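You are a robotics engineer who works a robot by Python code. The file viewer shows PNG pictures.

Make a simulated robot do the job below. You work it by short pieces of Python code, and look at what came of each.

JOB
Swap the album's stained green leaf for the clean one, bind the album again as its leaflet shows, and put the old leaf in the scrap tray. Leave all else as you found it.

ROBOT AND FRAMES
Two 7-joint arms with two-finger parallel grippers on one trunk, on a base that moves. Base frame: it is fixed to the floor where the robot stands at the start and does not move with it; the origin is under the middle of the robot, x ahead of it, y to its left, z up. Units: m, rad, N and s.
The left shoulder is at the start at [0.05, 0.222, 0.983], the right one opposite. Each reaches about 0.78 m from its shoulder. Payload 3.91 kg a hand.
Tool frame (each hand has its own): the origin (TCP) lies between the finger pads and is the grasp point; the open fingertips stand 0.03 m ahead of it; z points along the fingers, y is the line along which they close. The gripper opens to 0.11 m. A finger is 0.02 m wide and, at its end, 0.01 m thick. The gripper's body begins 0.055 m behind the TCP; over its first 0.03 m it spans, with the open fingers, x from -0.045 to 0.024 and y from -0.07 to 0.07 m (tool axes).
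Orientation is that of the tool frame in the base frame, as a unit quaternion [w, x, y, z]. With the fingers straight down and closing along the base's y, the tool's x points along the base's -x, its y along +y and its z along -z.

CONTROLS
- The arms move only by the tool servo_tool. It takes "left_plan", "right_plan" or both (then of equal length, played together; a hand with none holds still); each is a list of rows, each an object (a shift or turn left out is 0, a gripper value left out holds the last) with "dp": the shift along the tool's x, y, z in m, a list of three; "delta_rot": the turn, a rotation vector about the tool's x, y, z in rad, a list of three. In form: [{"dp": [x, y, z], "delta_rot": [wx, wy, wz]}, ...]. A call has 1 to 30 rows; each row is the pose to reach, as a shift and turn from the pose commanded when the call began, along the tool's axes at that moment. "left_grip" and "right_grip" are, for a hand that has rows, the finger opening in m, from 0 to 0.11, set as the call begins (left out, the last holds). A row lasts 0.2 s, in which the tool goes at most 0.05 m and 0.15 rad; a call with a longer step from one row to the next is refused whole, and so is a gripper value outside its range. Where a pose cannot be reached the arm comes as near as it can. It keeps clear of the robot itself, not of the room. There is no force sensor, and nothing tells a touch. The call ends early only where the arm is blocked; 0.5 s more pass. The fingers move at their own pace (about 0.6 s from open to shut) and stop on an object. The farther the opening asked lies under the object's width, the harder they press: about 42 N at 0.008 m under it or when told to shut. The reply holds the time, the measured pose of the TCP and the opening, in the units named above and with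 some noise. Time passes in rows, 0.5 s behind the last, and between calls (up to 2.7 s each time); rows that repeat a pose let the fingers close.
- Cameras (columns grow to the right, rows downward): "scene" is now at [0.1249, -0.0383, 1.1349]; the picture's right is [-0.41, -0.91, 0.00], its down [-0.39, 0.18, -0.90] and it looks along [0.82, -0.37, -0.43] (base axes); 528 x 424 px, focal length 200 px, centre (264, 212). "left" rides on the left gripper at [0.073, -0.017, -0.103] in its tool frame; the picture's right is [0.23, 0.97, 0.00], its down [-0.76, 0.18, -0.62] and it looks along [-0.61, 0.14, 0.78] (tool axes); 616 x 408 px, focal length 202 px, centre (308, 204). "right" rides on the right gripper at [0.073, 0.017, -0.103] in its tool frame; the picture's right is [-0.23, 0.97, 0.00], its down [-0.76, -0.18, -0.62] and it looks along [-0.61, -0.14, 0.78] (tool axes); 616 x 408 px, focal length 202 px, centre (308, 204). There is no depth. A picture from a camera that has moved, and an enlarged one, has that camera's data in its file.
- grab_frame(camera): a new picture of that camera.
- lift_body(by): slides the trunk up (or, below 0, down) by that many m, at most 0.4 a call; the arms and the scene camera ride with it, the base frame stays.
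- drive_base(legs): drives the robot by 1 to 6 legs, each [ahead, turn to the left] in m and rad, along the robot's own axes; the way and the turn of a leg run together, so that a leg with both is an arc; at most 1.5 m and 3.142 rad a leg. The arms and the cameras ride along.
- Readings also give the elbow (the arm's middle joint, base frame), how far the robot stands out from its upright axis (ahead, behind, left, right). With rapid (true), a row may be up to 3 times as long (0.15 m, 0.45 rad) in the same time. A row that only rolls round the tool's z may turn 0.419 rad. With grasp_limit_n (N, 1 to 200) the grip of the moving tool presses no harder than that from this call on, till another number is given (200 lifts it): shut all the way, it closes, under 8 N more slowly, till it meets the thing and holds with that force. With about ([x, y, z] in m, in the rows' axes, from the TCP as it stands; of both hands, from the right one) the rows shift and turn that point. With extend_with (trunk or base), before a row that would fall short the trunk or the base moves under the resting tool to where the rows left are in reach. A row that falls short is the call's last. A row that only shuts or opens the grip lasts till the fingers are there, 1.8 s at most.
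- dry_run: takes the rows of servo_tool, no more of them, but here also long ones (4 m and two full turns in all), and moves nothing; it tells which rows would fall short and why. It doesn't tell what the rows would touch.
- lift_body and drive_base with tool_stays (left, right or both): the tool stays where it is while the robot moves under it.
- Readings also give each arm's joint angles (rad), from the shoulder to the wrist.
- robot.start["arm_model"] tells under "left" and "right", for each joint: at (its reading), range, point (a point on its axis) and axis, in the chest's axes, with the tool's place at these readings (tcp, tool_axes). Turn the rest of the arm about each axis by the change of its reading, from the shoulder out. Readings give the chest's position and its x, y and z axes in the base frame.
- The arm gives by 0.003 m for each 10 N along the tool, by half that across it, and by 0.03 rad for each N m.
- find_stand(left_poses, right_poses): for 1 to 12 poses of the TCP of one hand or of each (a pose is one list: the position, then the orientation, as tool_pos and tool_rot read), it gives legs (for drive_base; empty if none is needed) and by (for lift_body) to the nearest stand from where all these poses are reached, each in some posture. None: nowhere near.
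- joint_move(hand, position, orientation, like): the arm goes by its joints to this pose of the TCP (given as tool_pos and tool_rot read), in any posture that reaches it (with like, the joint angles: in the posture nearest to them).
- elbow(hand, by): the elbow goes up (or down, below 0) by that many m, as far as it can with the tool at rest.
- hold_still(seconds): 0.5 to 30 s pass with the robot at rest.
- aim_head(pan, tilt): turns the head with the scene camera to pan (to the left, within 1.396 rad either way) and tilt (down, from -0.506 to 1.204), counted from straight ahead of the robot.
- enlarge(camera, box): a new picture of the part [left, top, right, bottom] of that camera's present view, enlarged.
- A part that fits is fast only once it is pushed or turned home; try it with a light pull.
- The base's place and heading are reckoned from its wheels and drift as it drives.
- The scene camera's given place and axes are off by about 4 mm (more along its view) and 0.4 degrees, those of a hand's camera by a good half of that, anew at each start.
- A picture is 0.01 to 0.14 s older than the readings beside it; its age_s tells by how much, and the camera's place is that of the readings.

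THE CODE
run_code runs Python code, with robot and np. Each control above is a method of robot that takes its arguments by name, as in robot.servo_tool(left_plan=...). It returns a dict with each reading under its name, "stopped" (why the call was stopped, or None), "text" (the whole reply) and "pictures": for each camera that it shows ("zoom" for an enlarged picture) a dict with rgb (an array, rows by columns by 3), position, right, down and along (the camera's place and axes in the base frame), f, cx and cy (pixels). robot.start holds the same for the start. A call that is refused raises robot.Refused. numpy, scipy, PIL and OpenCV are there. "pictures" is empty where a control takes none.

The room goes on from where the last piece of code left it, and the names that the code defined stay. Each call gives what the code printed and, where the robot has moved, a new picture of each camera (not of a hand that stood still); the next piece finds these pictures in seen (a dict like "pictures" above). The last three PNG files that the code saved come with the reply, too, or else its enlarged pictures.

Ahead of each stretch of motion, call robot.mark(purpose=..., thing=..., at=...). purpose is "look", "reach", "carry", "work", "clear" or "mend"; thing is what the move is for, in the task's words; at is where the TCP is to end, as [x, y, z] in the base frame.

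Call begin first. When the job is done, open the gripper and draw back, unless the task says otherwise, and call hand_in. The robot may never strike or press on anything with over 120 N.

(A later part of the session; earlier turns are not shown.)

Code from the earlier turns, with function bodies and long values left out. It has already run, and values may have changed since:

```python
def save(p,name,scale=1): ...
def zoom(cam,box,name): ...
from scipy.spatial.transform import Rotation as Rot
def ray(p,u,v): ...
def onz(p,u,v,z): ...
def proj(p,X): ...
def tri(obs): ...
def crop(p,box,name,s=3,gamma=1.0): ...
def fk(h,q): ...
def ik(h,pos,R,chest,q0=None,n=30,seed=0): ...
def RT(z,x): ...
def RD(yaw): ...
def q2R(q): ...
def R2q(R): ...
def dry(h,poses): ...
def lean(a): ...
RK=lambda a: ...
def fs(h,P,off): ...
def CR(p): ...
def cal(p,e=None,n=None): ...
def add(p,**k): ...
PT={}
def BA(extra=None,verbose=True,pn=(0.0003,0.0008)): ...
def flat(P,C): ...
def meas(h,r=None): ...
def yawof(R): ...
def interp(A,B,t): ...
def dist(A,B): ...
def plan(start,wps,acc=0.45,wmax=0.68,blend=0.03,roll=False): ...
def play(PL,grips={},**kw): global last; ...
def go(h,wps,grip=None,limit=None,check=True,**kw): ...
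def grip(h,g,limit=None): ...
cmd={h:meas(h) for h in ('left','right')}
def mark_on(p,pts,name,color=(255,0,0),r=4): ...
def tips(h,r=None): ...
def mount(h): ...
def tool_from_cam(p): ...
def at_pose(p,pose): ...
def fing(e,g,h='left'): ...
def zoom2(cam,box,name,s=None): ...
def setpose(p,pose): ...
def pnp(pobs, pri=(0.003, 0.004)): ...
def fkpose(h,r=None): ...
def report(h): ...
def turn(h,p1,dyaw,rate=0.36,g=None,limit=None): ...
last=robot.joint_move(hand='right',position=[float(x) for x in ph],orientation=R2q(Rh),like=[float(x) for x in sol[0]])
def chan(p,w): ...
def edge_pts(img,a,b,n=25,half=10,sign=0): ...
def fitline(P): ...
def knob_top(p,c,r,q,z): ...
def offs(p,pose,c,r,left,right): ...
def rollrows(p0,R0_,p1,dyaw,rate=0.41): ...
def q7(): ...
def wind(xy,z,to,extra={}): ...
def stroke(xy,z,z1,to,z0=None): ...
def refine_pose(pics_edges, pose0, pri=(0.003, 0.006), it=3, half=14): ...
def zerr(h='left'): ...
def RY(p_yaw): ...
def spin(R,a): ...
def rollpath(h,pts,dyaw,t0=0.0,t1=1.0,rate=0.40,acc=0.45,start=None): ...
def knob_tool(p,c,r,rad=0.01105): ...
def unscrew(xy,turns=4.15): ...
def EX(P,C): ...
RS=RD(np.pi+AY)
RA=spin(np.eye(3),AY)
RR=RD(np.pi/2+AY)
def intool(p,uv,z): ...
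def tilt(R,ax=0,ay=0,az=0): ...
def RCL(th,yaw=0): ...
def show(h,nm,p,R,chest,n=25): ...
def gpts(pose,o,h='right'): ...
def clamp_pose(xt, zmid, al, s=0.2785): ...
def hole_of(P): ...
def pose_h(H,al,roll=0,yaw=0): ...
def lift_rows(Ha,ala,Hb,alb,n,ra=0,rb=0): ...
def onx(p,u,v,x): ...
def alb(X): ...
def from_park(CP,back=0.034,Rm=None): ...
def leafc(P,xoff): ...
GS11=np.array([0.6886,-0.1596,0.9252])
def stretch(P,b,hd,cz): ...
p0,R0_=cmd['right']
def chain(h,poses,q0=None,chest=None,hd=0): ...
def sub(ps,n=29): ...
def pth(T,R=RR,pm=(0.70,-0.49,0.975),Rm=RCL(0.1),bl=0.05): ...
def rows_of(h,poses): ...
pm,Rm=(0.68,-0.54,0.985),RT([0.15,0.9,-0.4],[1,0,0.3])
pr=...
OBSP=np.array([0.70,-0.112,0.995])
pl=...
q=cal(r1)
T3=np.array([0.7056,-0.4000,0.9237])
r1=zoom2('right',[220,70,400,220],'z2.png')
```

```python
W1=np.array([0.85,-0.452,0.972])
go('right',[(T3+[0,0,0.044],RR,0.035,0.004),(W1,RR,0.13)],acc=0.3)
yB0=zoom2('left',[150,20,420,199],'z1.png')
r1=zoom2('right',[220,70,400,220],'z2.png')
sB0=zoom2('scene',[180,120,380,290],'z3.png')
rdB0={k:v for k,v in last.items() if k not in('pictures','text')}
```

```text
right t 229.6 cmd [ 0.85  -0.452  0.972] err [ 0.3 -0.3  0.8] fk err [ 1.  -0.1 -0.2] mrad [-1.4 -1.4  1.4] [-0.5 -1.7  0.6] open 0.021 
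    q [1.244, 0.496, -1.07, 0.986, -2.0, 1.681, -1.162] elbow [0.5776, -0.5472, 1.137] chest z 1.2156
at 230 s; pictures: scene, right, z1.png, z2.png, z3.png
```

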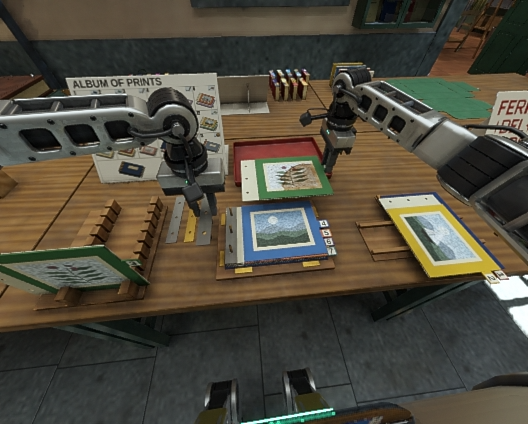

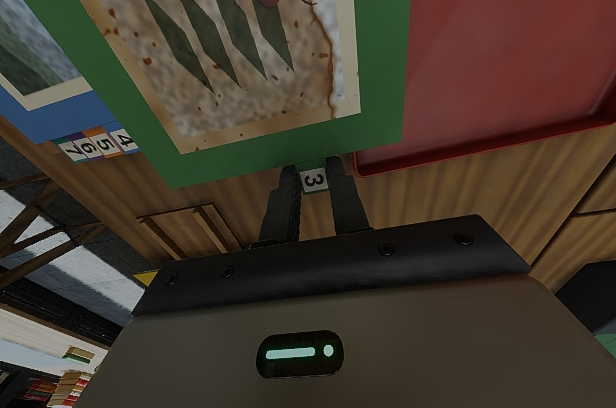

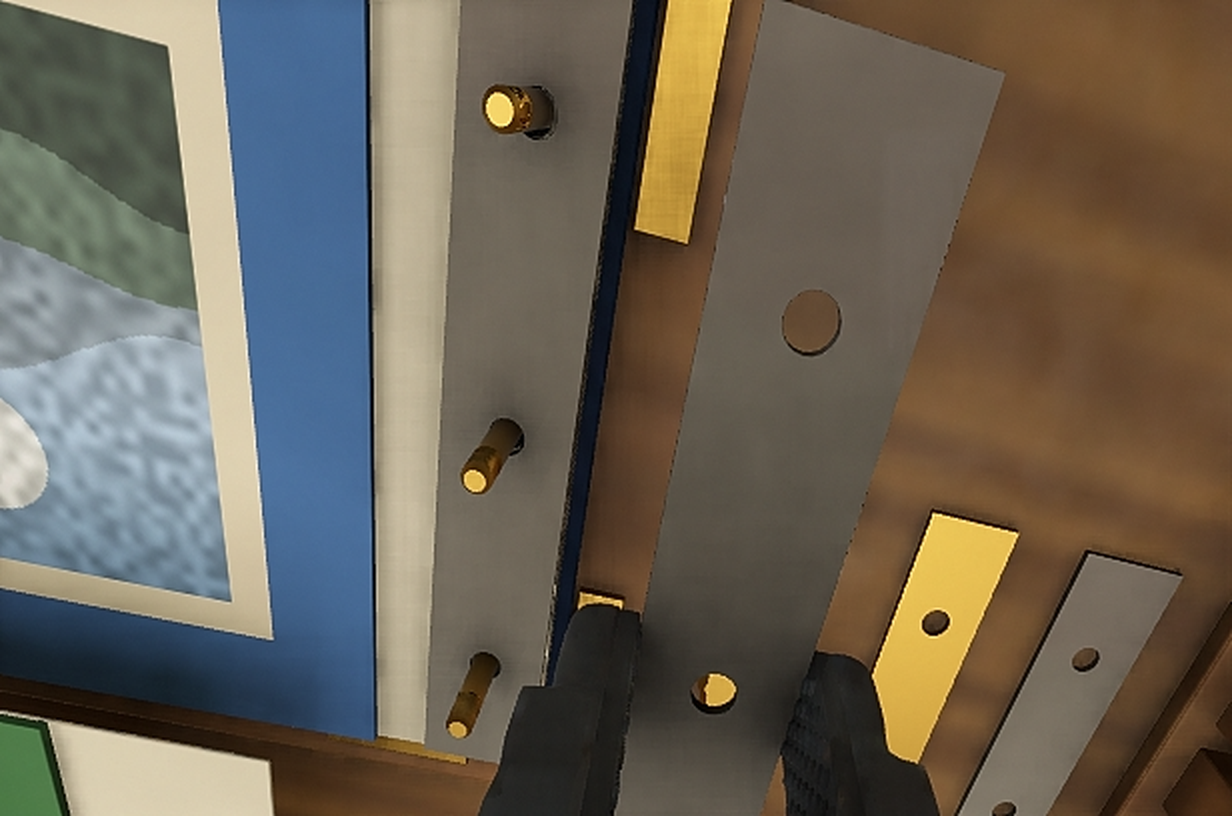

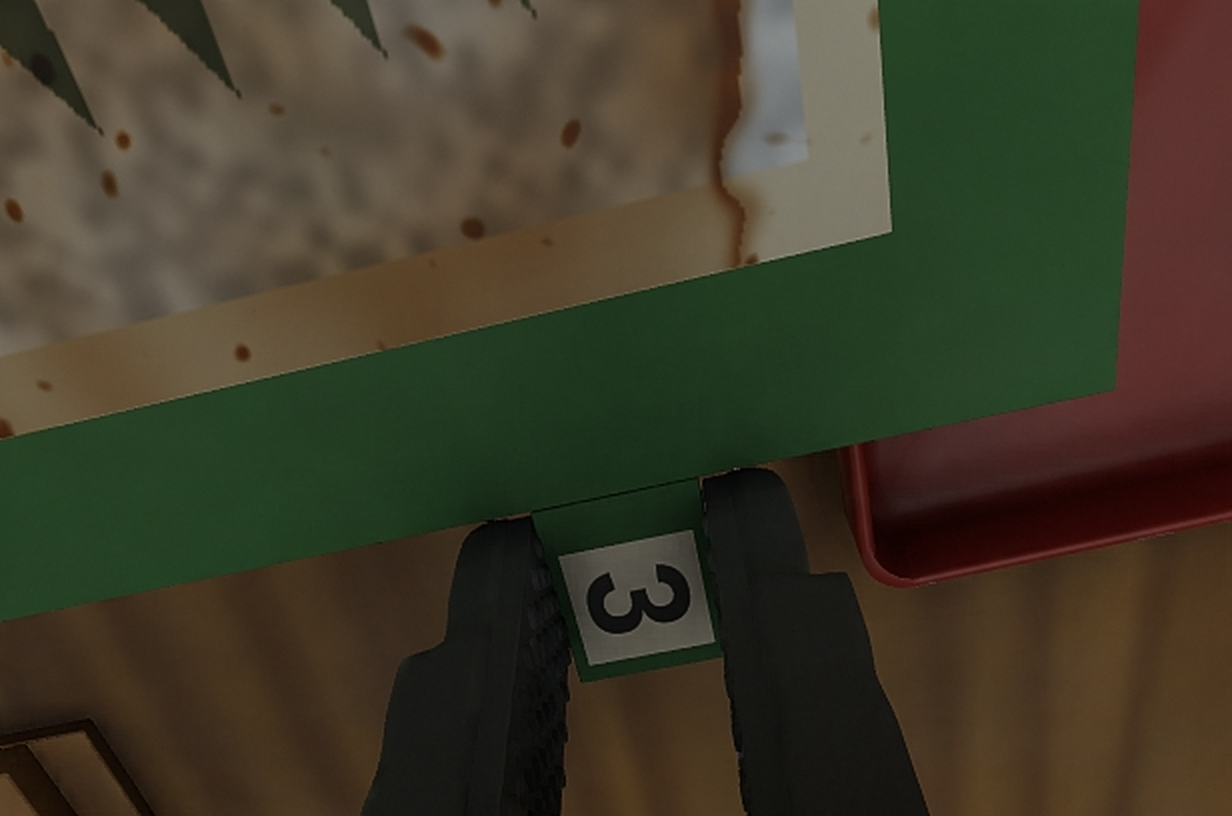

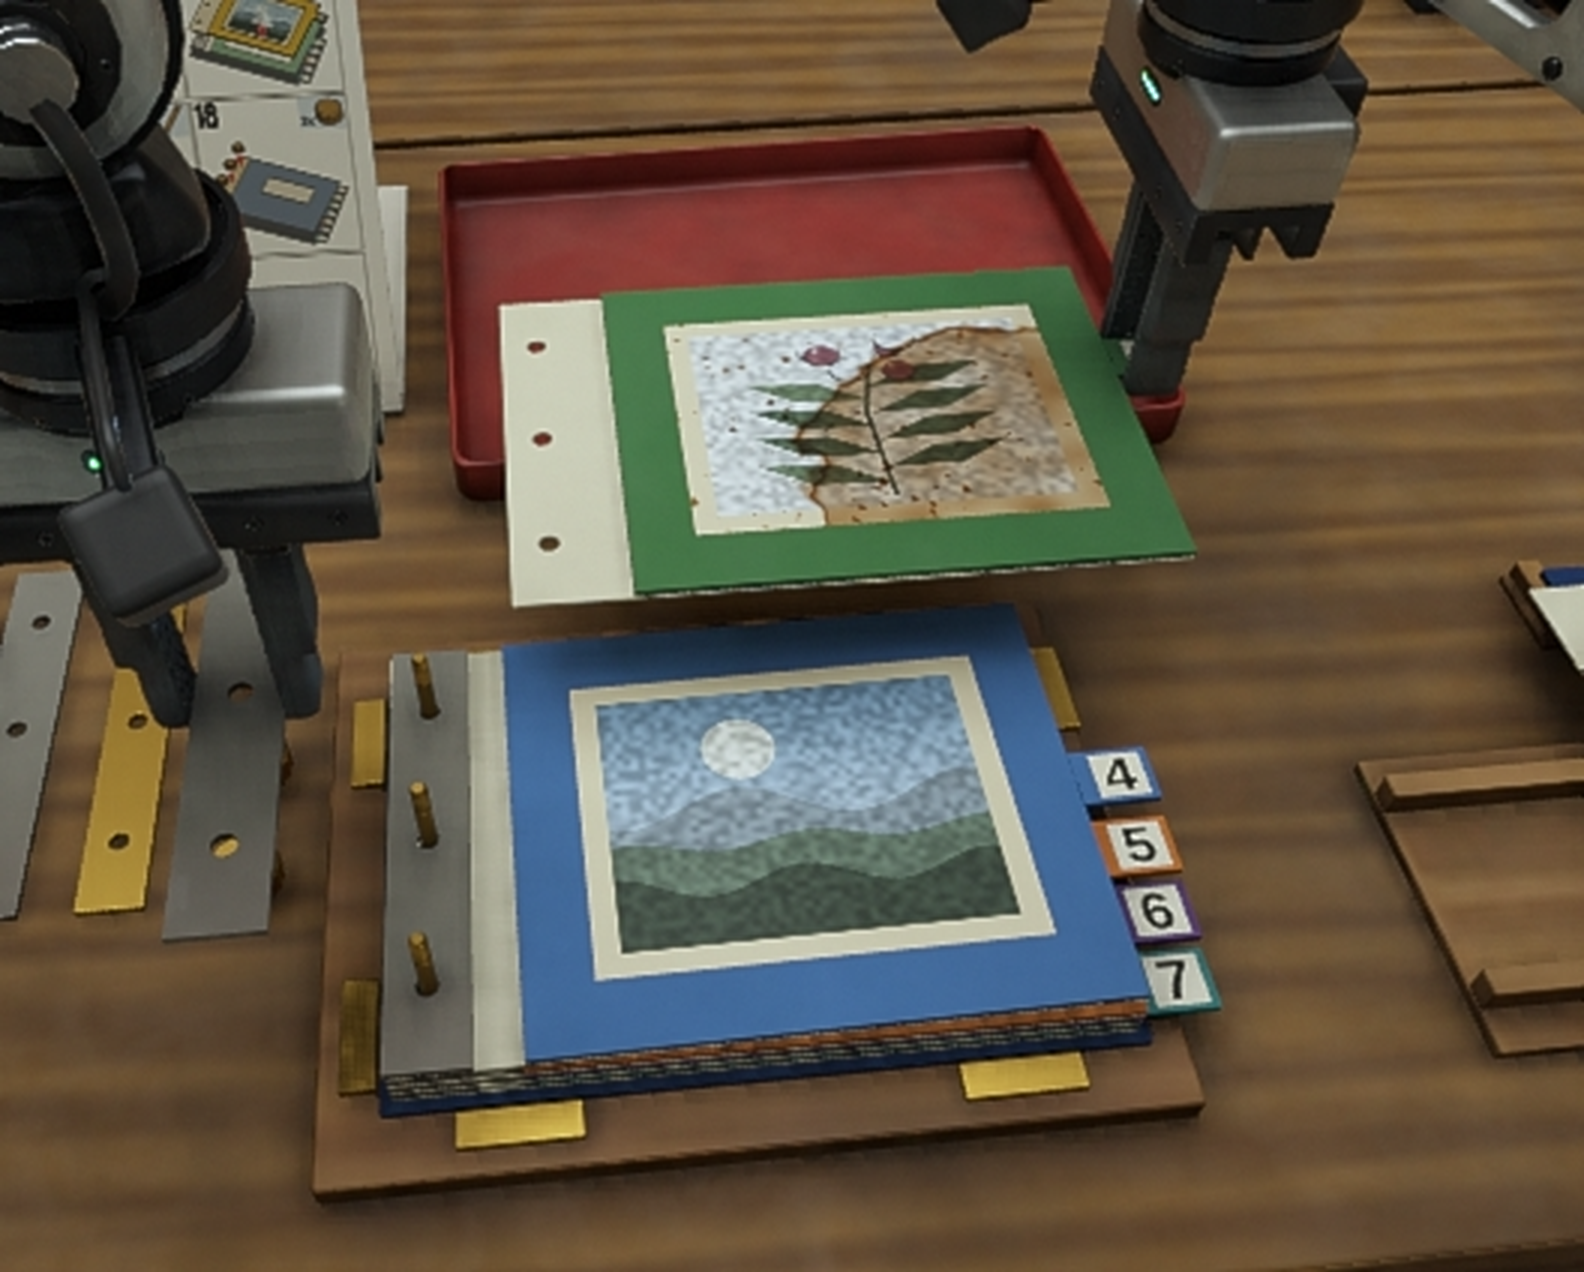

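```python
yk=zoom2('left',[466,0,616,100],'z1.png')
sk=zoom2('scene',[0,220,170,330],'z2.png')
sk2=zoom2('scene',[90,245,170,305],'z3.png')
```

```text
at 230 s; pictures: z1.png, z2.png, z3.png
```

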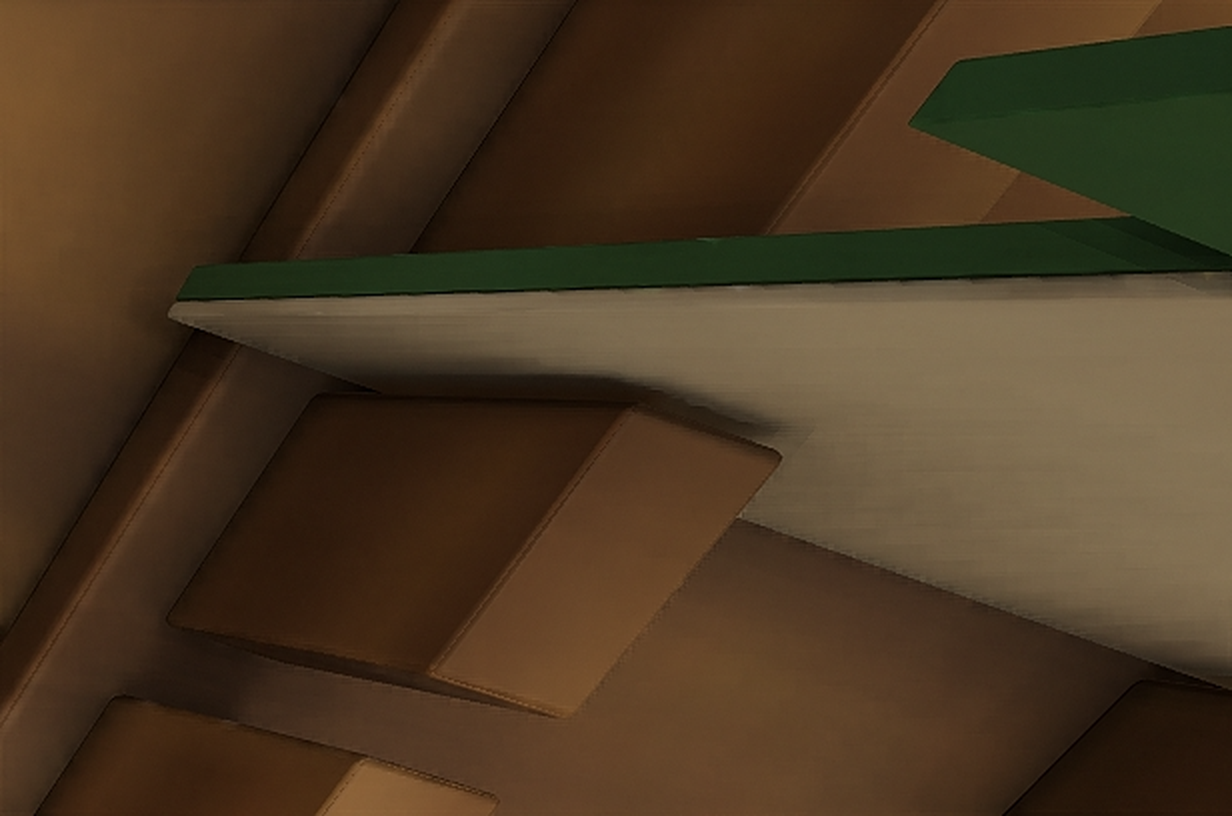

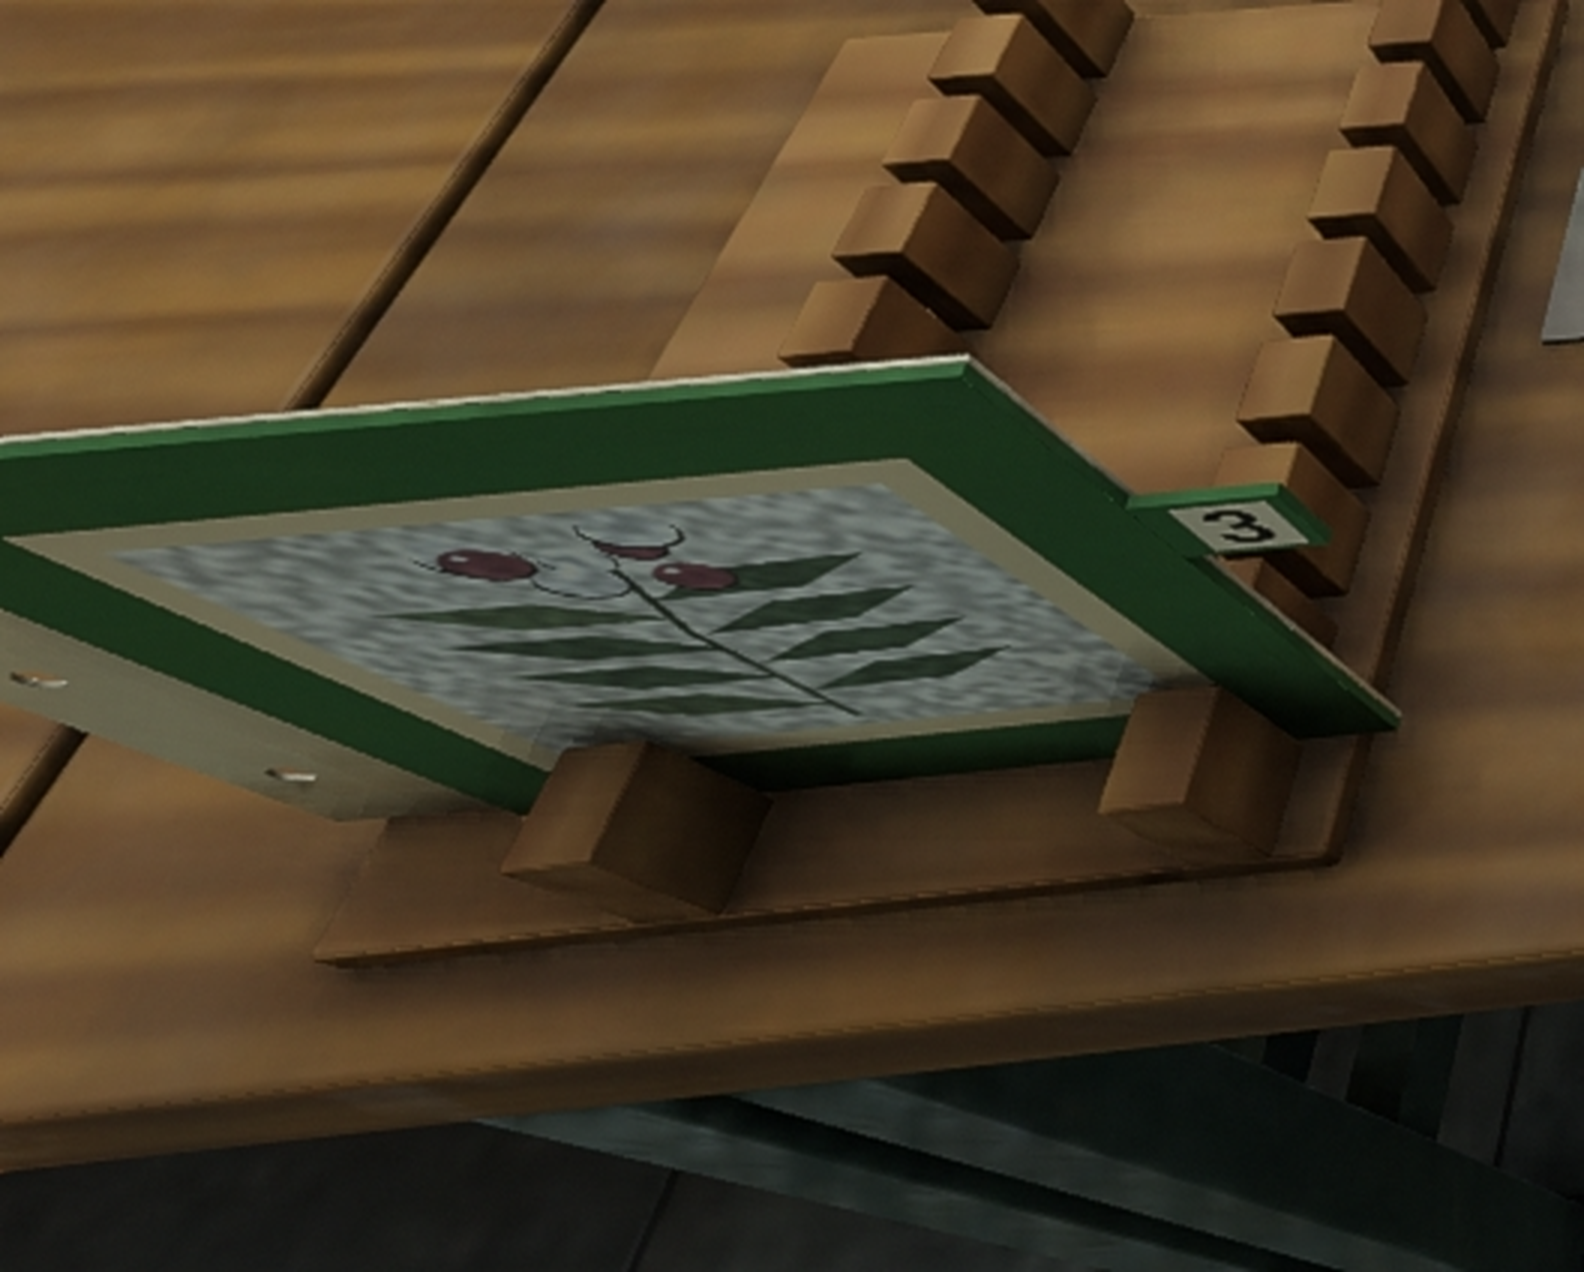

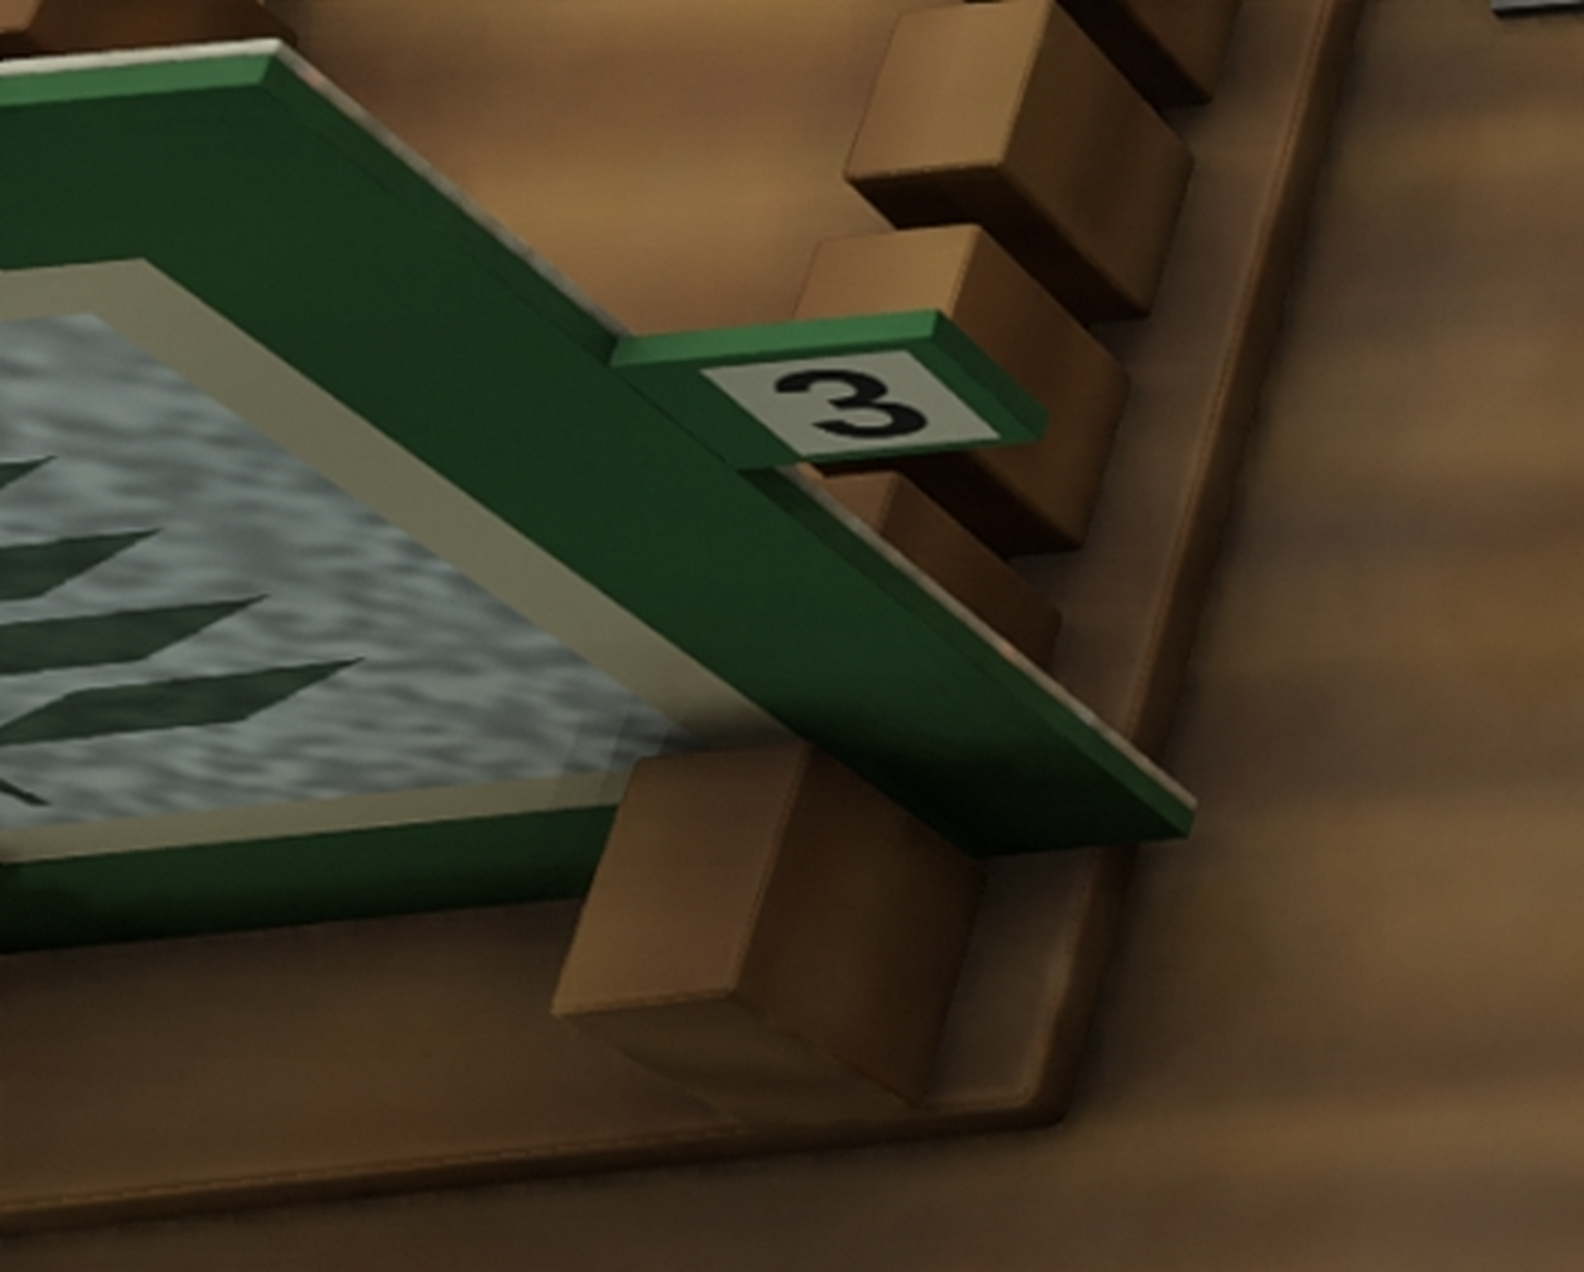

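```python
A=lambda *a:np.array(a,float)
PL0,x,r=pnp([(yB0,PT['p1'],A(499,109)),(yB0,PT['p2'],A(474,480)),(yB0,PT['p3'],A(459,729)),(yB0,PT['bLb'],A(688,244)),(yB0,PT['bLc'],A(625,597))]); print(np.round(x,4),r)
for k,uv in dict(p1=(418,937),p2=(418,787),p3=(419,658),bLa=(340,1094),bLb=(343,980),bLc=(352,787),bLd=(355,701),bNa=(456,1149),bNb=(585,1136)).items(): print(k,np.round(proj(cal(sB0),PT[k])-uv,1))
```

```text
[-0.0013  0.0002 -0.0005 -0.0026 -0.0055 -0.0016] 1.0151048441923882
p1 [-0.6  2.8]
p2 [0.2 2.3]
p3 [-0.1  1.2]
bLa [-0.1 -0.6]
bLb [1.2 1.6]
bLc [ 1.3 -0.8]
bLd [0.9 1.4]
bNa [ 1.3 -1.3]
bNb [0.6 1. ]
at 230 s; pictures: none, as the robot has not moved
```

```python
ql=cal(at_pose(yk,PL0)); qs=cal(sk2)
RK={}
for nm,a,b in [('corner front',(195,266),(1187,836)),('corner back',(167,317),(1197,802)),('tab low front',(958,60),(1038,440)),('tab low back',(908,123),(1048,413))]:
    X,e=tri([(ql,*a),(qs,*b)]); RK[nm]=X; print(nm,np.round(X,4),e)
x0=RK['corner front'][0]; x1=RK['tab low front'][0]
for nm,uv in [('tab top front',(927,338)),('tab root top',(612,365)),('tab root low',(738,468)),('top corner',(262,84))]: print(nm,np.round(onx(qs,*uv,x1),4))
q2=cal(sk)
for uv in [(1392,729),(1300,738),(1100,762),(770,793),(530,812),(335,822)]: print('bottom',np.round(onz(q2,*uv,RK['corner front'][2]),4))
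for uv in [(960,378),(500,418),(0,460)]: print('top',np.round(onz(q2,*uv,RK['corner front'][2]+0.17),4))
for uv in [(641,404),(782,456),(568,716),(430,676)]: print('block top',np.round(onz(ql,*uv,0.91),4))
print(tri([(ql,430,676),(qs,897,473)]))
```

```text
corner front [0.5853 0.0274 0.8682] [0.0004, 0.0004]
corner back [0.5895 0.0277 0.8677] [0.0002, 0.0002]
tab low front [ 0.5845 -0.0011  0.967 ] [0.0005, 0.0005]
tab low back [ 0.5873 -0.0012  0.9669] [0.0004, 0.0004]
tab top front [ 0.5845 -0.0009  0.989 ]
tab root top [0.5845 0.0257 0.9903]
tab root low [0.5845 0.0258 0.9685]
top corner [0.5845 0.0257 1.0408]
bottom [0.5859 0.0291 0.8682]
bottom [0.5864 0.0506 0.8682]
bottom [0.5863 0.0965 0.8682]
bottom [0.5883 0.1716 0.8682]
bottom [0.5905 0.2256 0.8682]
bottom [0.5937 0.2697 0.8682]
top [0.5859 0.0281 1.0382]
top [0.5874 0.1021 1.0382]
top [0.5891 0.1803 1.0382]
block top [0.592  0.0466 0.91  ]
block top [0.5925 0.063  0.91  ]
block top [0.6144 0.0626 0.91  ]
block top [0.6143 0.046  0.91  ]
(array([0.6142, 0.0484, 0.9075]), [0.0002, 0.0002])
at 230 s; pictures: none, as the robot has not moved
```

```python
cmdL_home=cmd['left']; cmdR_home=cmd['right']
robot.mark(purpose='carry',thing='stained green leaf',at=[1.012,-0.456,0.897])
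last=robot.drive_base(legs=[[0.076,0.45]],tool_stays='right')
print(last['text'])
```

```text
time: 234.2
left_tool_pos: [0.6939, 0.0777, 0.9939]
left_tool_rot: [-0.001, -0.209, 0.978, -0.001]
left_opening: 0.027
left_joint angles: [1.557, 0.508, -1.658, 1.756, -1.599, 1.48, -1.908]
left_elbow: [0.4846, 0.2727, 1.2114]
right_tool_pos: [0.846, -0.4569, 0.9725]
right_tool_rot: [0.002, 0.716, 0.698, 0.0]
right_opening: 0.021
right_joint angles: [0.738, 1.607, -0.941, 1.864, -1.607, 1.372, -0.838]
right_elbow: [0.6197, -0.6228, 1.2197]
trunk travel left (down, up): [-0.458, 0.024]
robot x, y, heading: [0.3425, -0.1808, 0.432]
stands out: [0.474, 0.293, 0.408, 0.575]
chest position: [0.3423, -0.1812, 1.2165]
chest axes: [[0.9053, 0.4247, 0.0], [-0.4247, 0.9053, 0.0], [0.0, 0.0, 1.0]]
head pan, tilt: [-0.119, 0.88]
at 234 s; pictures: scene, right, left
```

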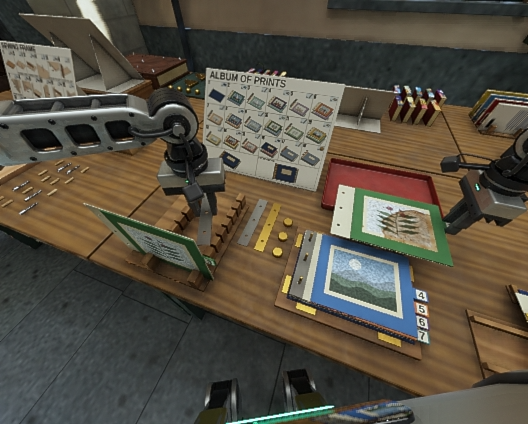

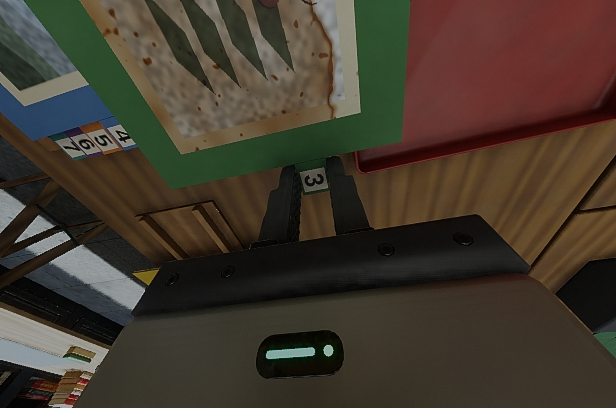

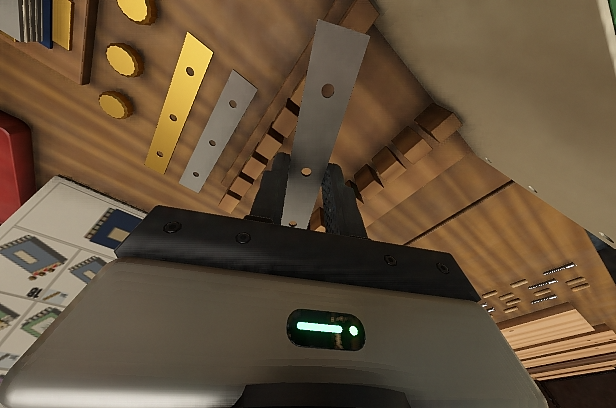

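```python
pm_,Rm_=meas('right'); pf,Rf=fkpose('right'); print(pm_,pf,Rot.from_matrix(Rm_@RR.T).as_rotvec(),Rot.from_matrix(Rf@RR.T).as_rotvec())
cmd['right']=(0.5*(pm_+pf)-[0.0005,0,0.0003],spin(RR,-0.005))
cmd['left']=meas('left')
s1=zoom2('scene',[310,150,470,280],'z3.png')
TT=np.array([1.015,-0.455,0.895]); RT3=spin(RR,0.008)
ps=plan(cmd['right'],[(np.r_[TT[:2],0.965],RT3,0.13,0.03),(TT+[0,0,0.008],RT3,0.07,0.003),(TT,RT3,0.025)],acc=0.3)
print(len(ps),dry('right',ps))
LC=np.array([[a,b,0] for a in (-0.1086,0.0614) for b in (0.012,0.254)])@spin(RA,0.008).T+np.r_[TT[:2],0.864]
mark_on(s1,list(LC)+[np.array([a,b,0.883]) for a in (0.889,1.125) for b in (-0.1725,-0.5025)],'z3.png',color=(0,255,255))
```

```text
[ 0.846  -0.4569  0.9725] [ 0.8468 -0.4582  0.9721] [-0.0029 -0.0028 -0.0057] [-0.0041  0.0004 -0.0042]
13 every row is in reach
at 234 s; pictures: scene, z3.png
```

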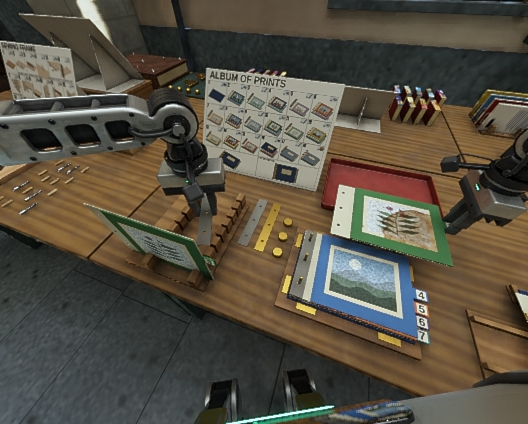

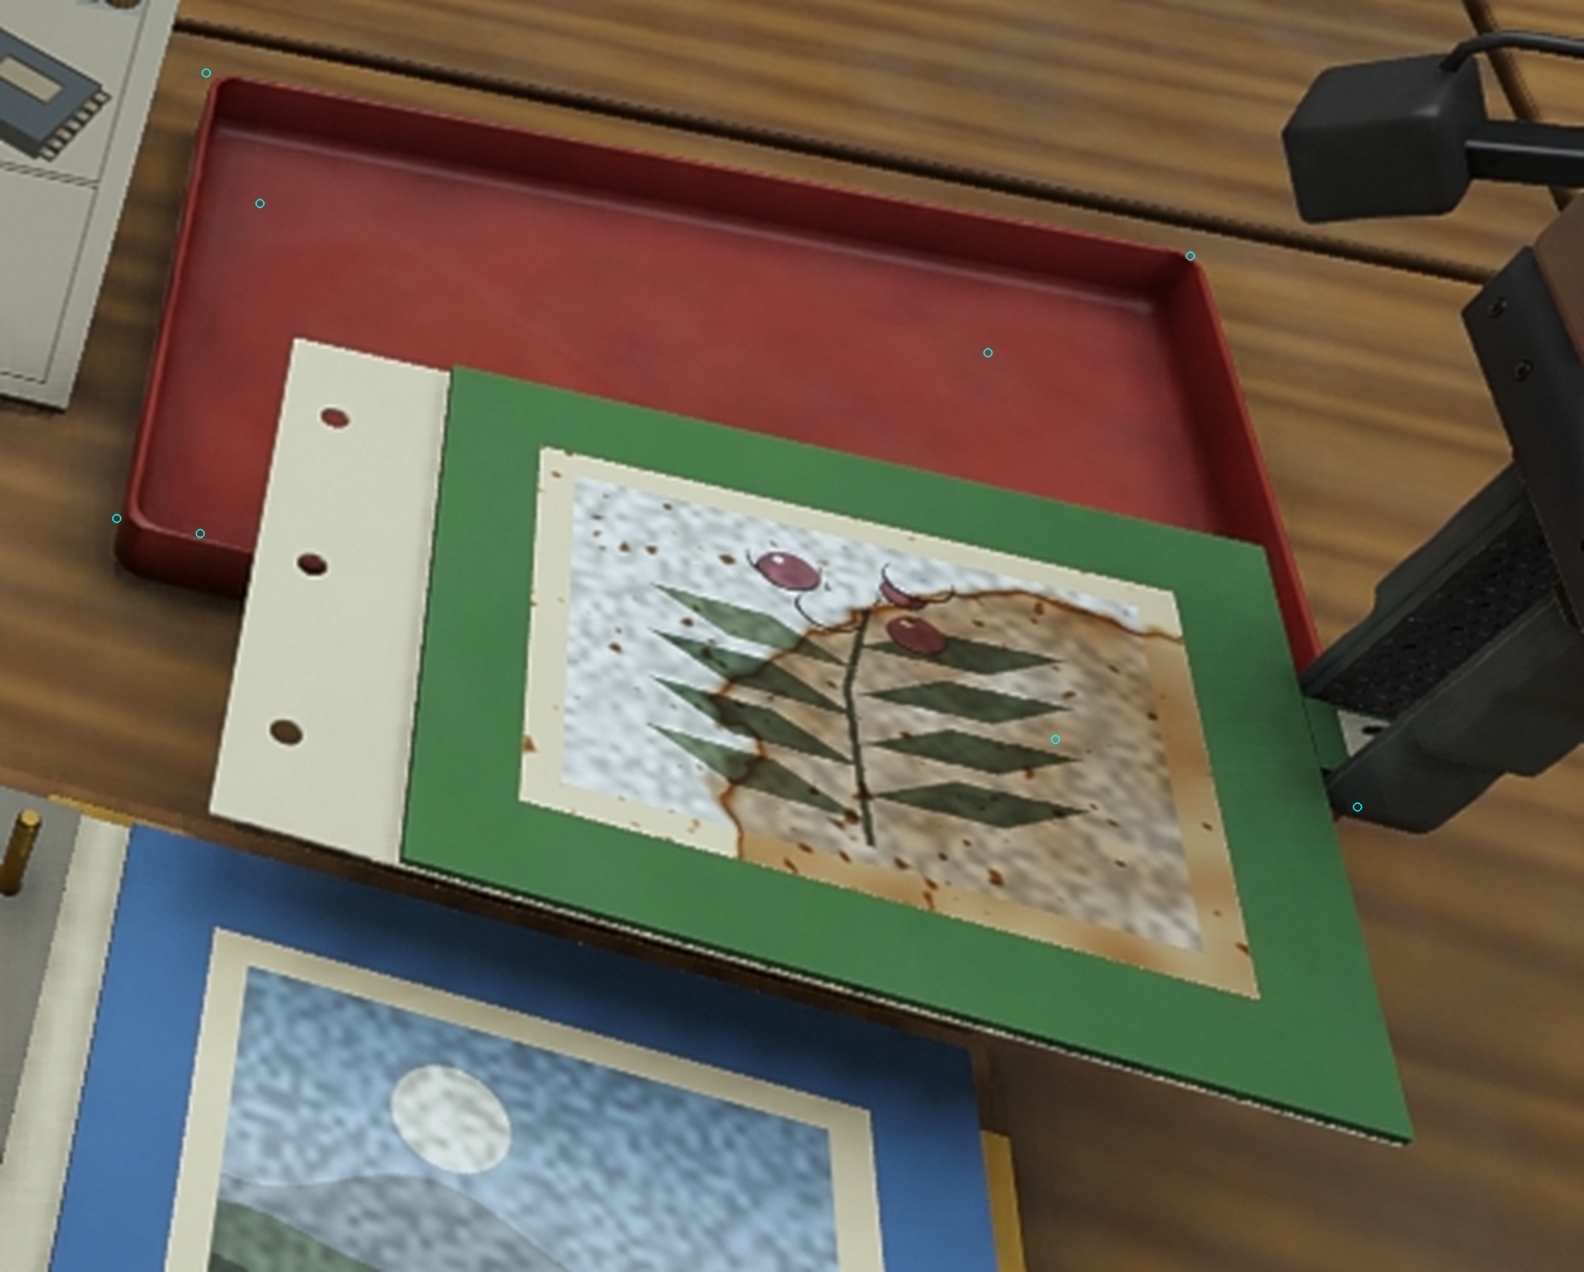

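```python
TT=np.array([1.017,-0.457,0.895])
go('right',[(np.r_[TT[:2],0.965],RT3,0.13,0.03),(TT+[0,0,0.008],RT3,0.07,0.003),(TT,RT3,0.025)],acc=0.3)
s1=zoom2('scene',[310,130,470,250],'z3.png')
r1=zoom2('right',[130,20,480,250],'z2.png')
```

```text
right t 237.4 cmd [ 1.017 -0.457  0.895] err [ 0.2 -0.3  1.4] fk err [ 1.2 -0.5  1.4] mrad [-1.4 -4.2 -3.7] [-1.4 -5.  -3.8] open 0.021 
    q [1.019, 0.916, -0.927, 0.756, -1.932, 1.456, -1.363] elbow [0.7326, -0.4926, 1.1259] chest z 1.2165
at 237 s; pictures: scene, right, z3.png, z2.png
```

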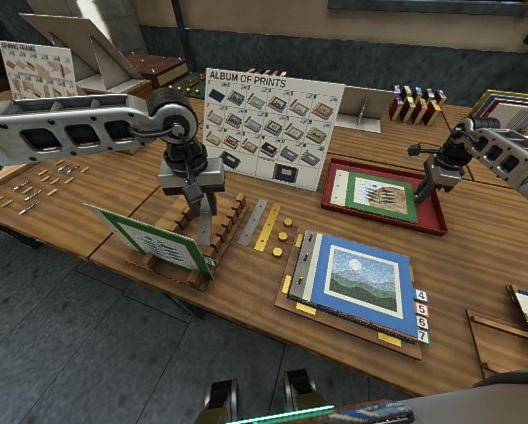

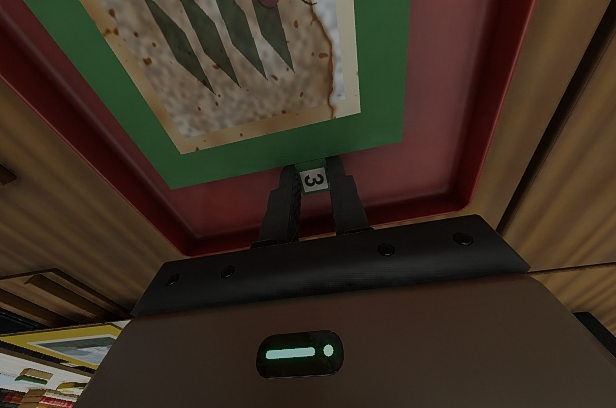

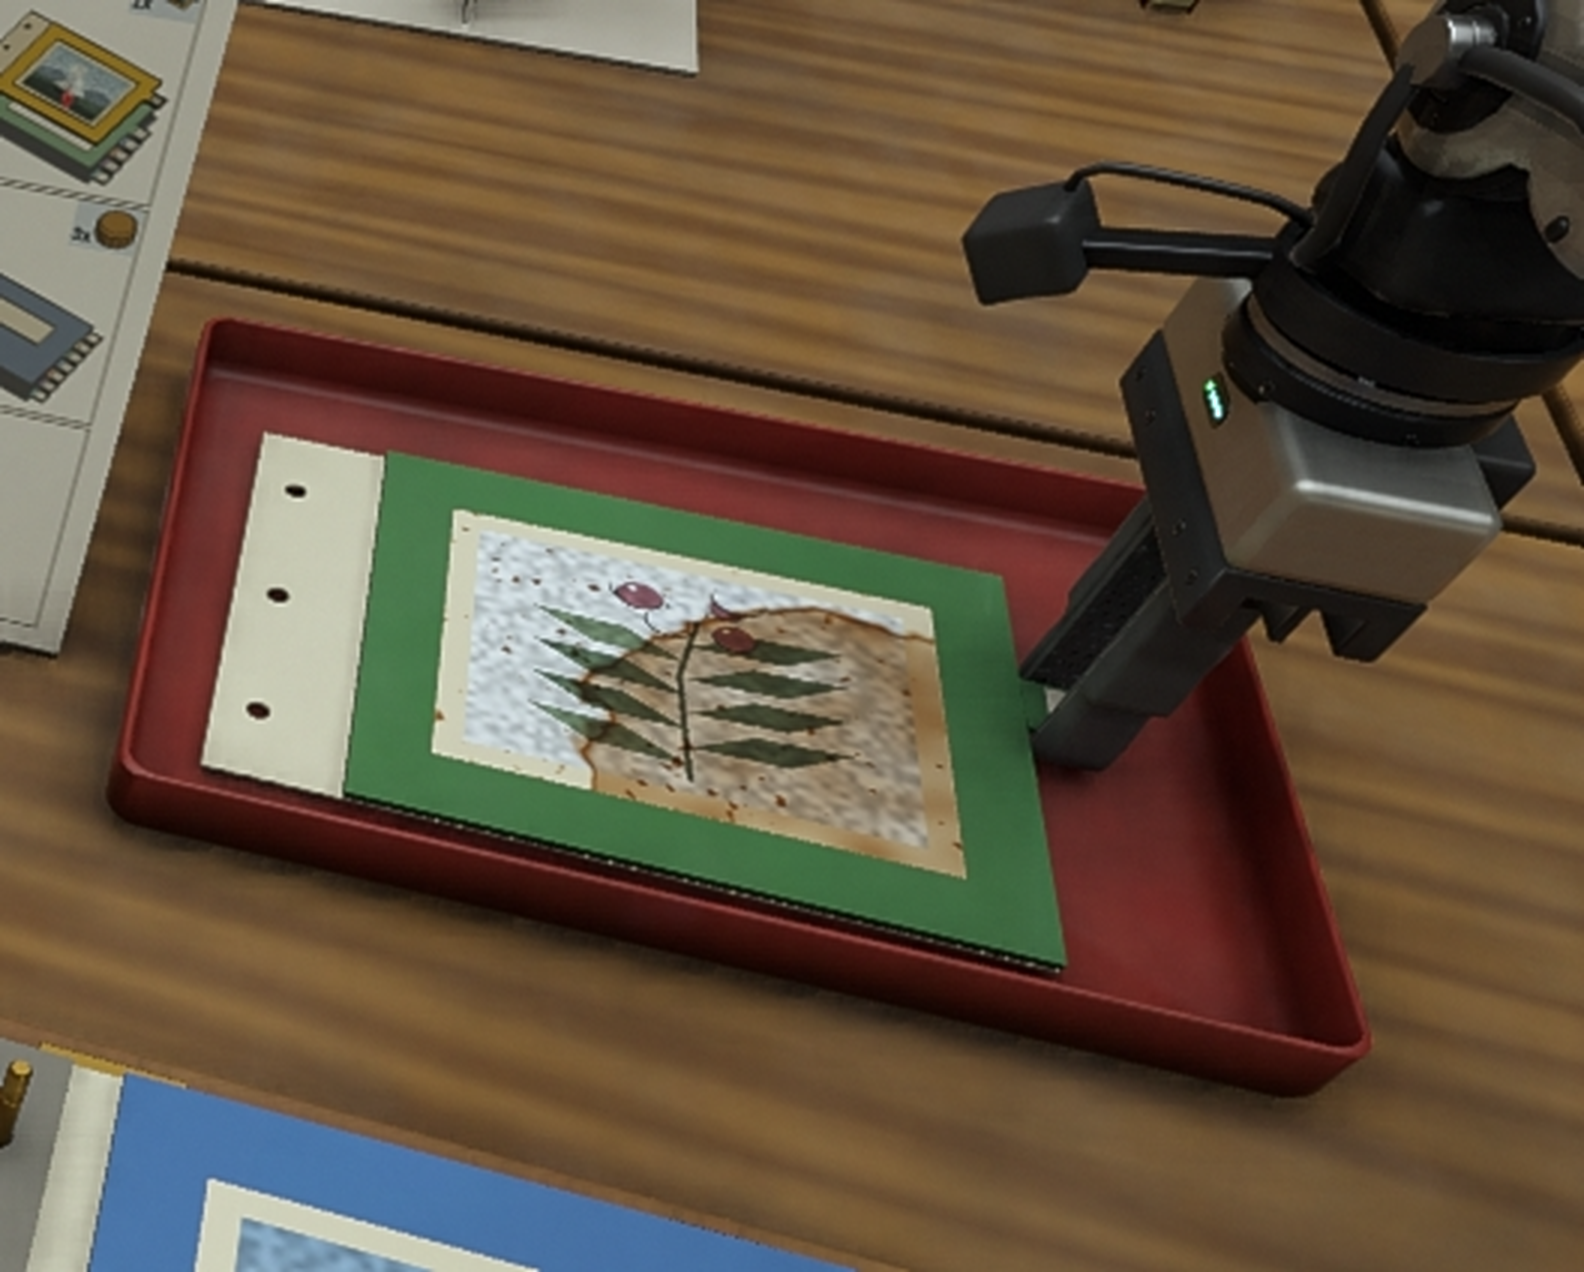

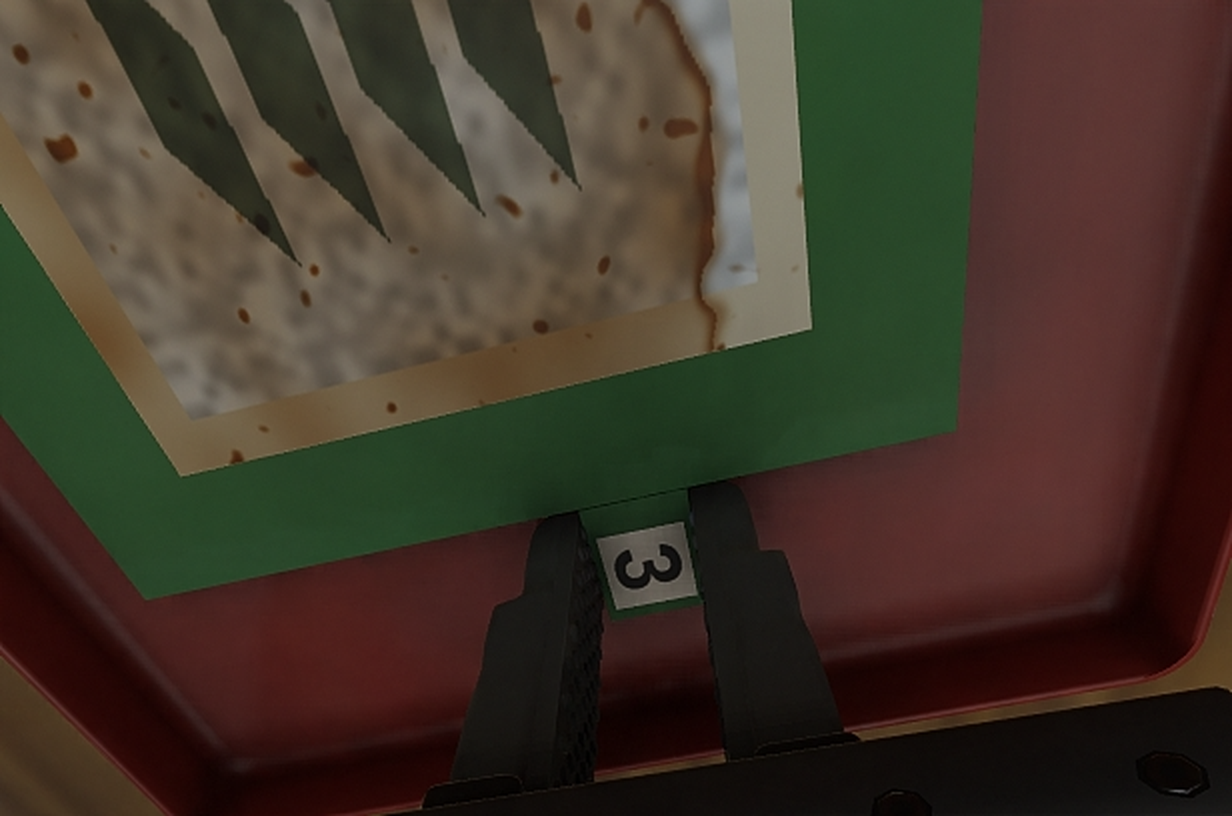

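```python
RKR=RT([0.022,1,0],[0,0,1])
hd=0.438; ST=np.array([0.785,-0.175,1.04])
ps=plan(cmd['right'],[(TT+[0,0,0.05],RT3,0.1,0.025),(ST,spin(RKR,hd),0.22)],acc=0.45)
print(len(ps),dry('right',ps),[round(gpts(P,0.03)[:,2].min(),3) for P in ps])
if 'every' in dry('right',ps):
    robot.mark(purpose='clear',thing='stained green leaf',at=[float(v) for v in ST])
    play({'right':[cmd['right']]},{'right':0.030})
    play({'right':ps})
    s1=zoom2('scene',[310,130,470,250],'z3.png')
```

```text
16 every row is in reach [np.float64(0.874), np.float64(0.893), np.float64(0.916), np.float64(0.923), np.float64(0.93), np.float64(0.938), np.float64(0.946), np.float64(0.955), np.float64(0.965), np.float64(0.975), np.float64(0.986), np.float64(0.991), np.float64(0.991), np.float64(0.991), np.float64(0.992), np.float64(0.99)]
right t 237.9 cmd [ 1.017 -0.457  0.895] err [ 0.1 -0.4  1.3] fk err [ 0.5 -0.8  0.6] mrad [-4.3 -4.2 -3.7] [-3.5 -3.2 -3.1] open 0.0299 
    q [1.018, 0.916, -0.929, 0.756, -1.932, 1.456, -1.363] elbow [0.7326, -0.4926, 1.1259] chest z 1.2165 
right t 241.5 cmd [ 0.785 -0.175  1.04 ] err [-2.4  1.5 -0.3] fk err [-1.2  0.7  0.4] mrad [-1.9 -5.5  1.9] [-2.2 -6.2  1.5] open 0.0299 
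    q [0.3, 0.925, -0.422, 1.695, -0.63, 1.199, -1.543] elbow [0.6455, -0.5391, 1.0429] chest z 1.2165
at 242 s; pictures: scene, right, z3.png
```

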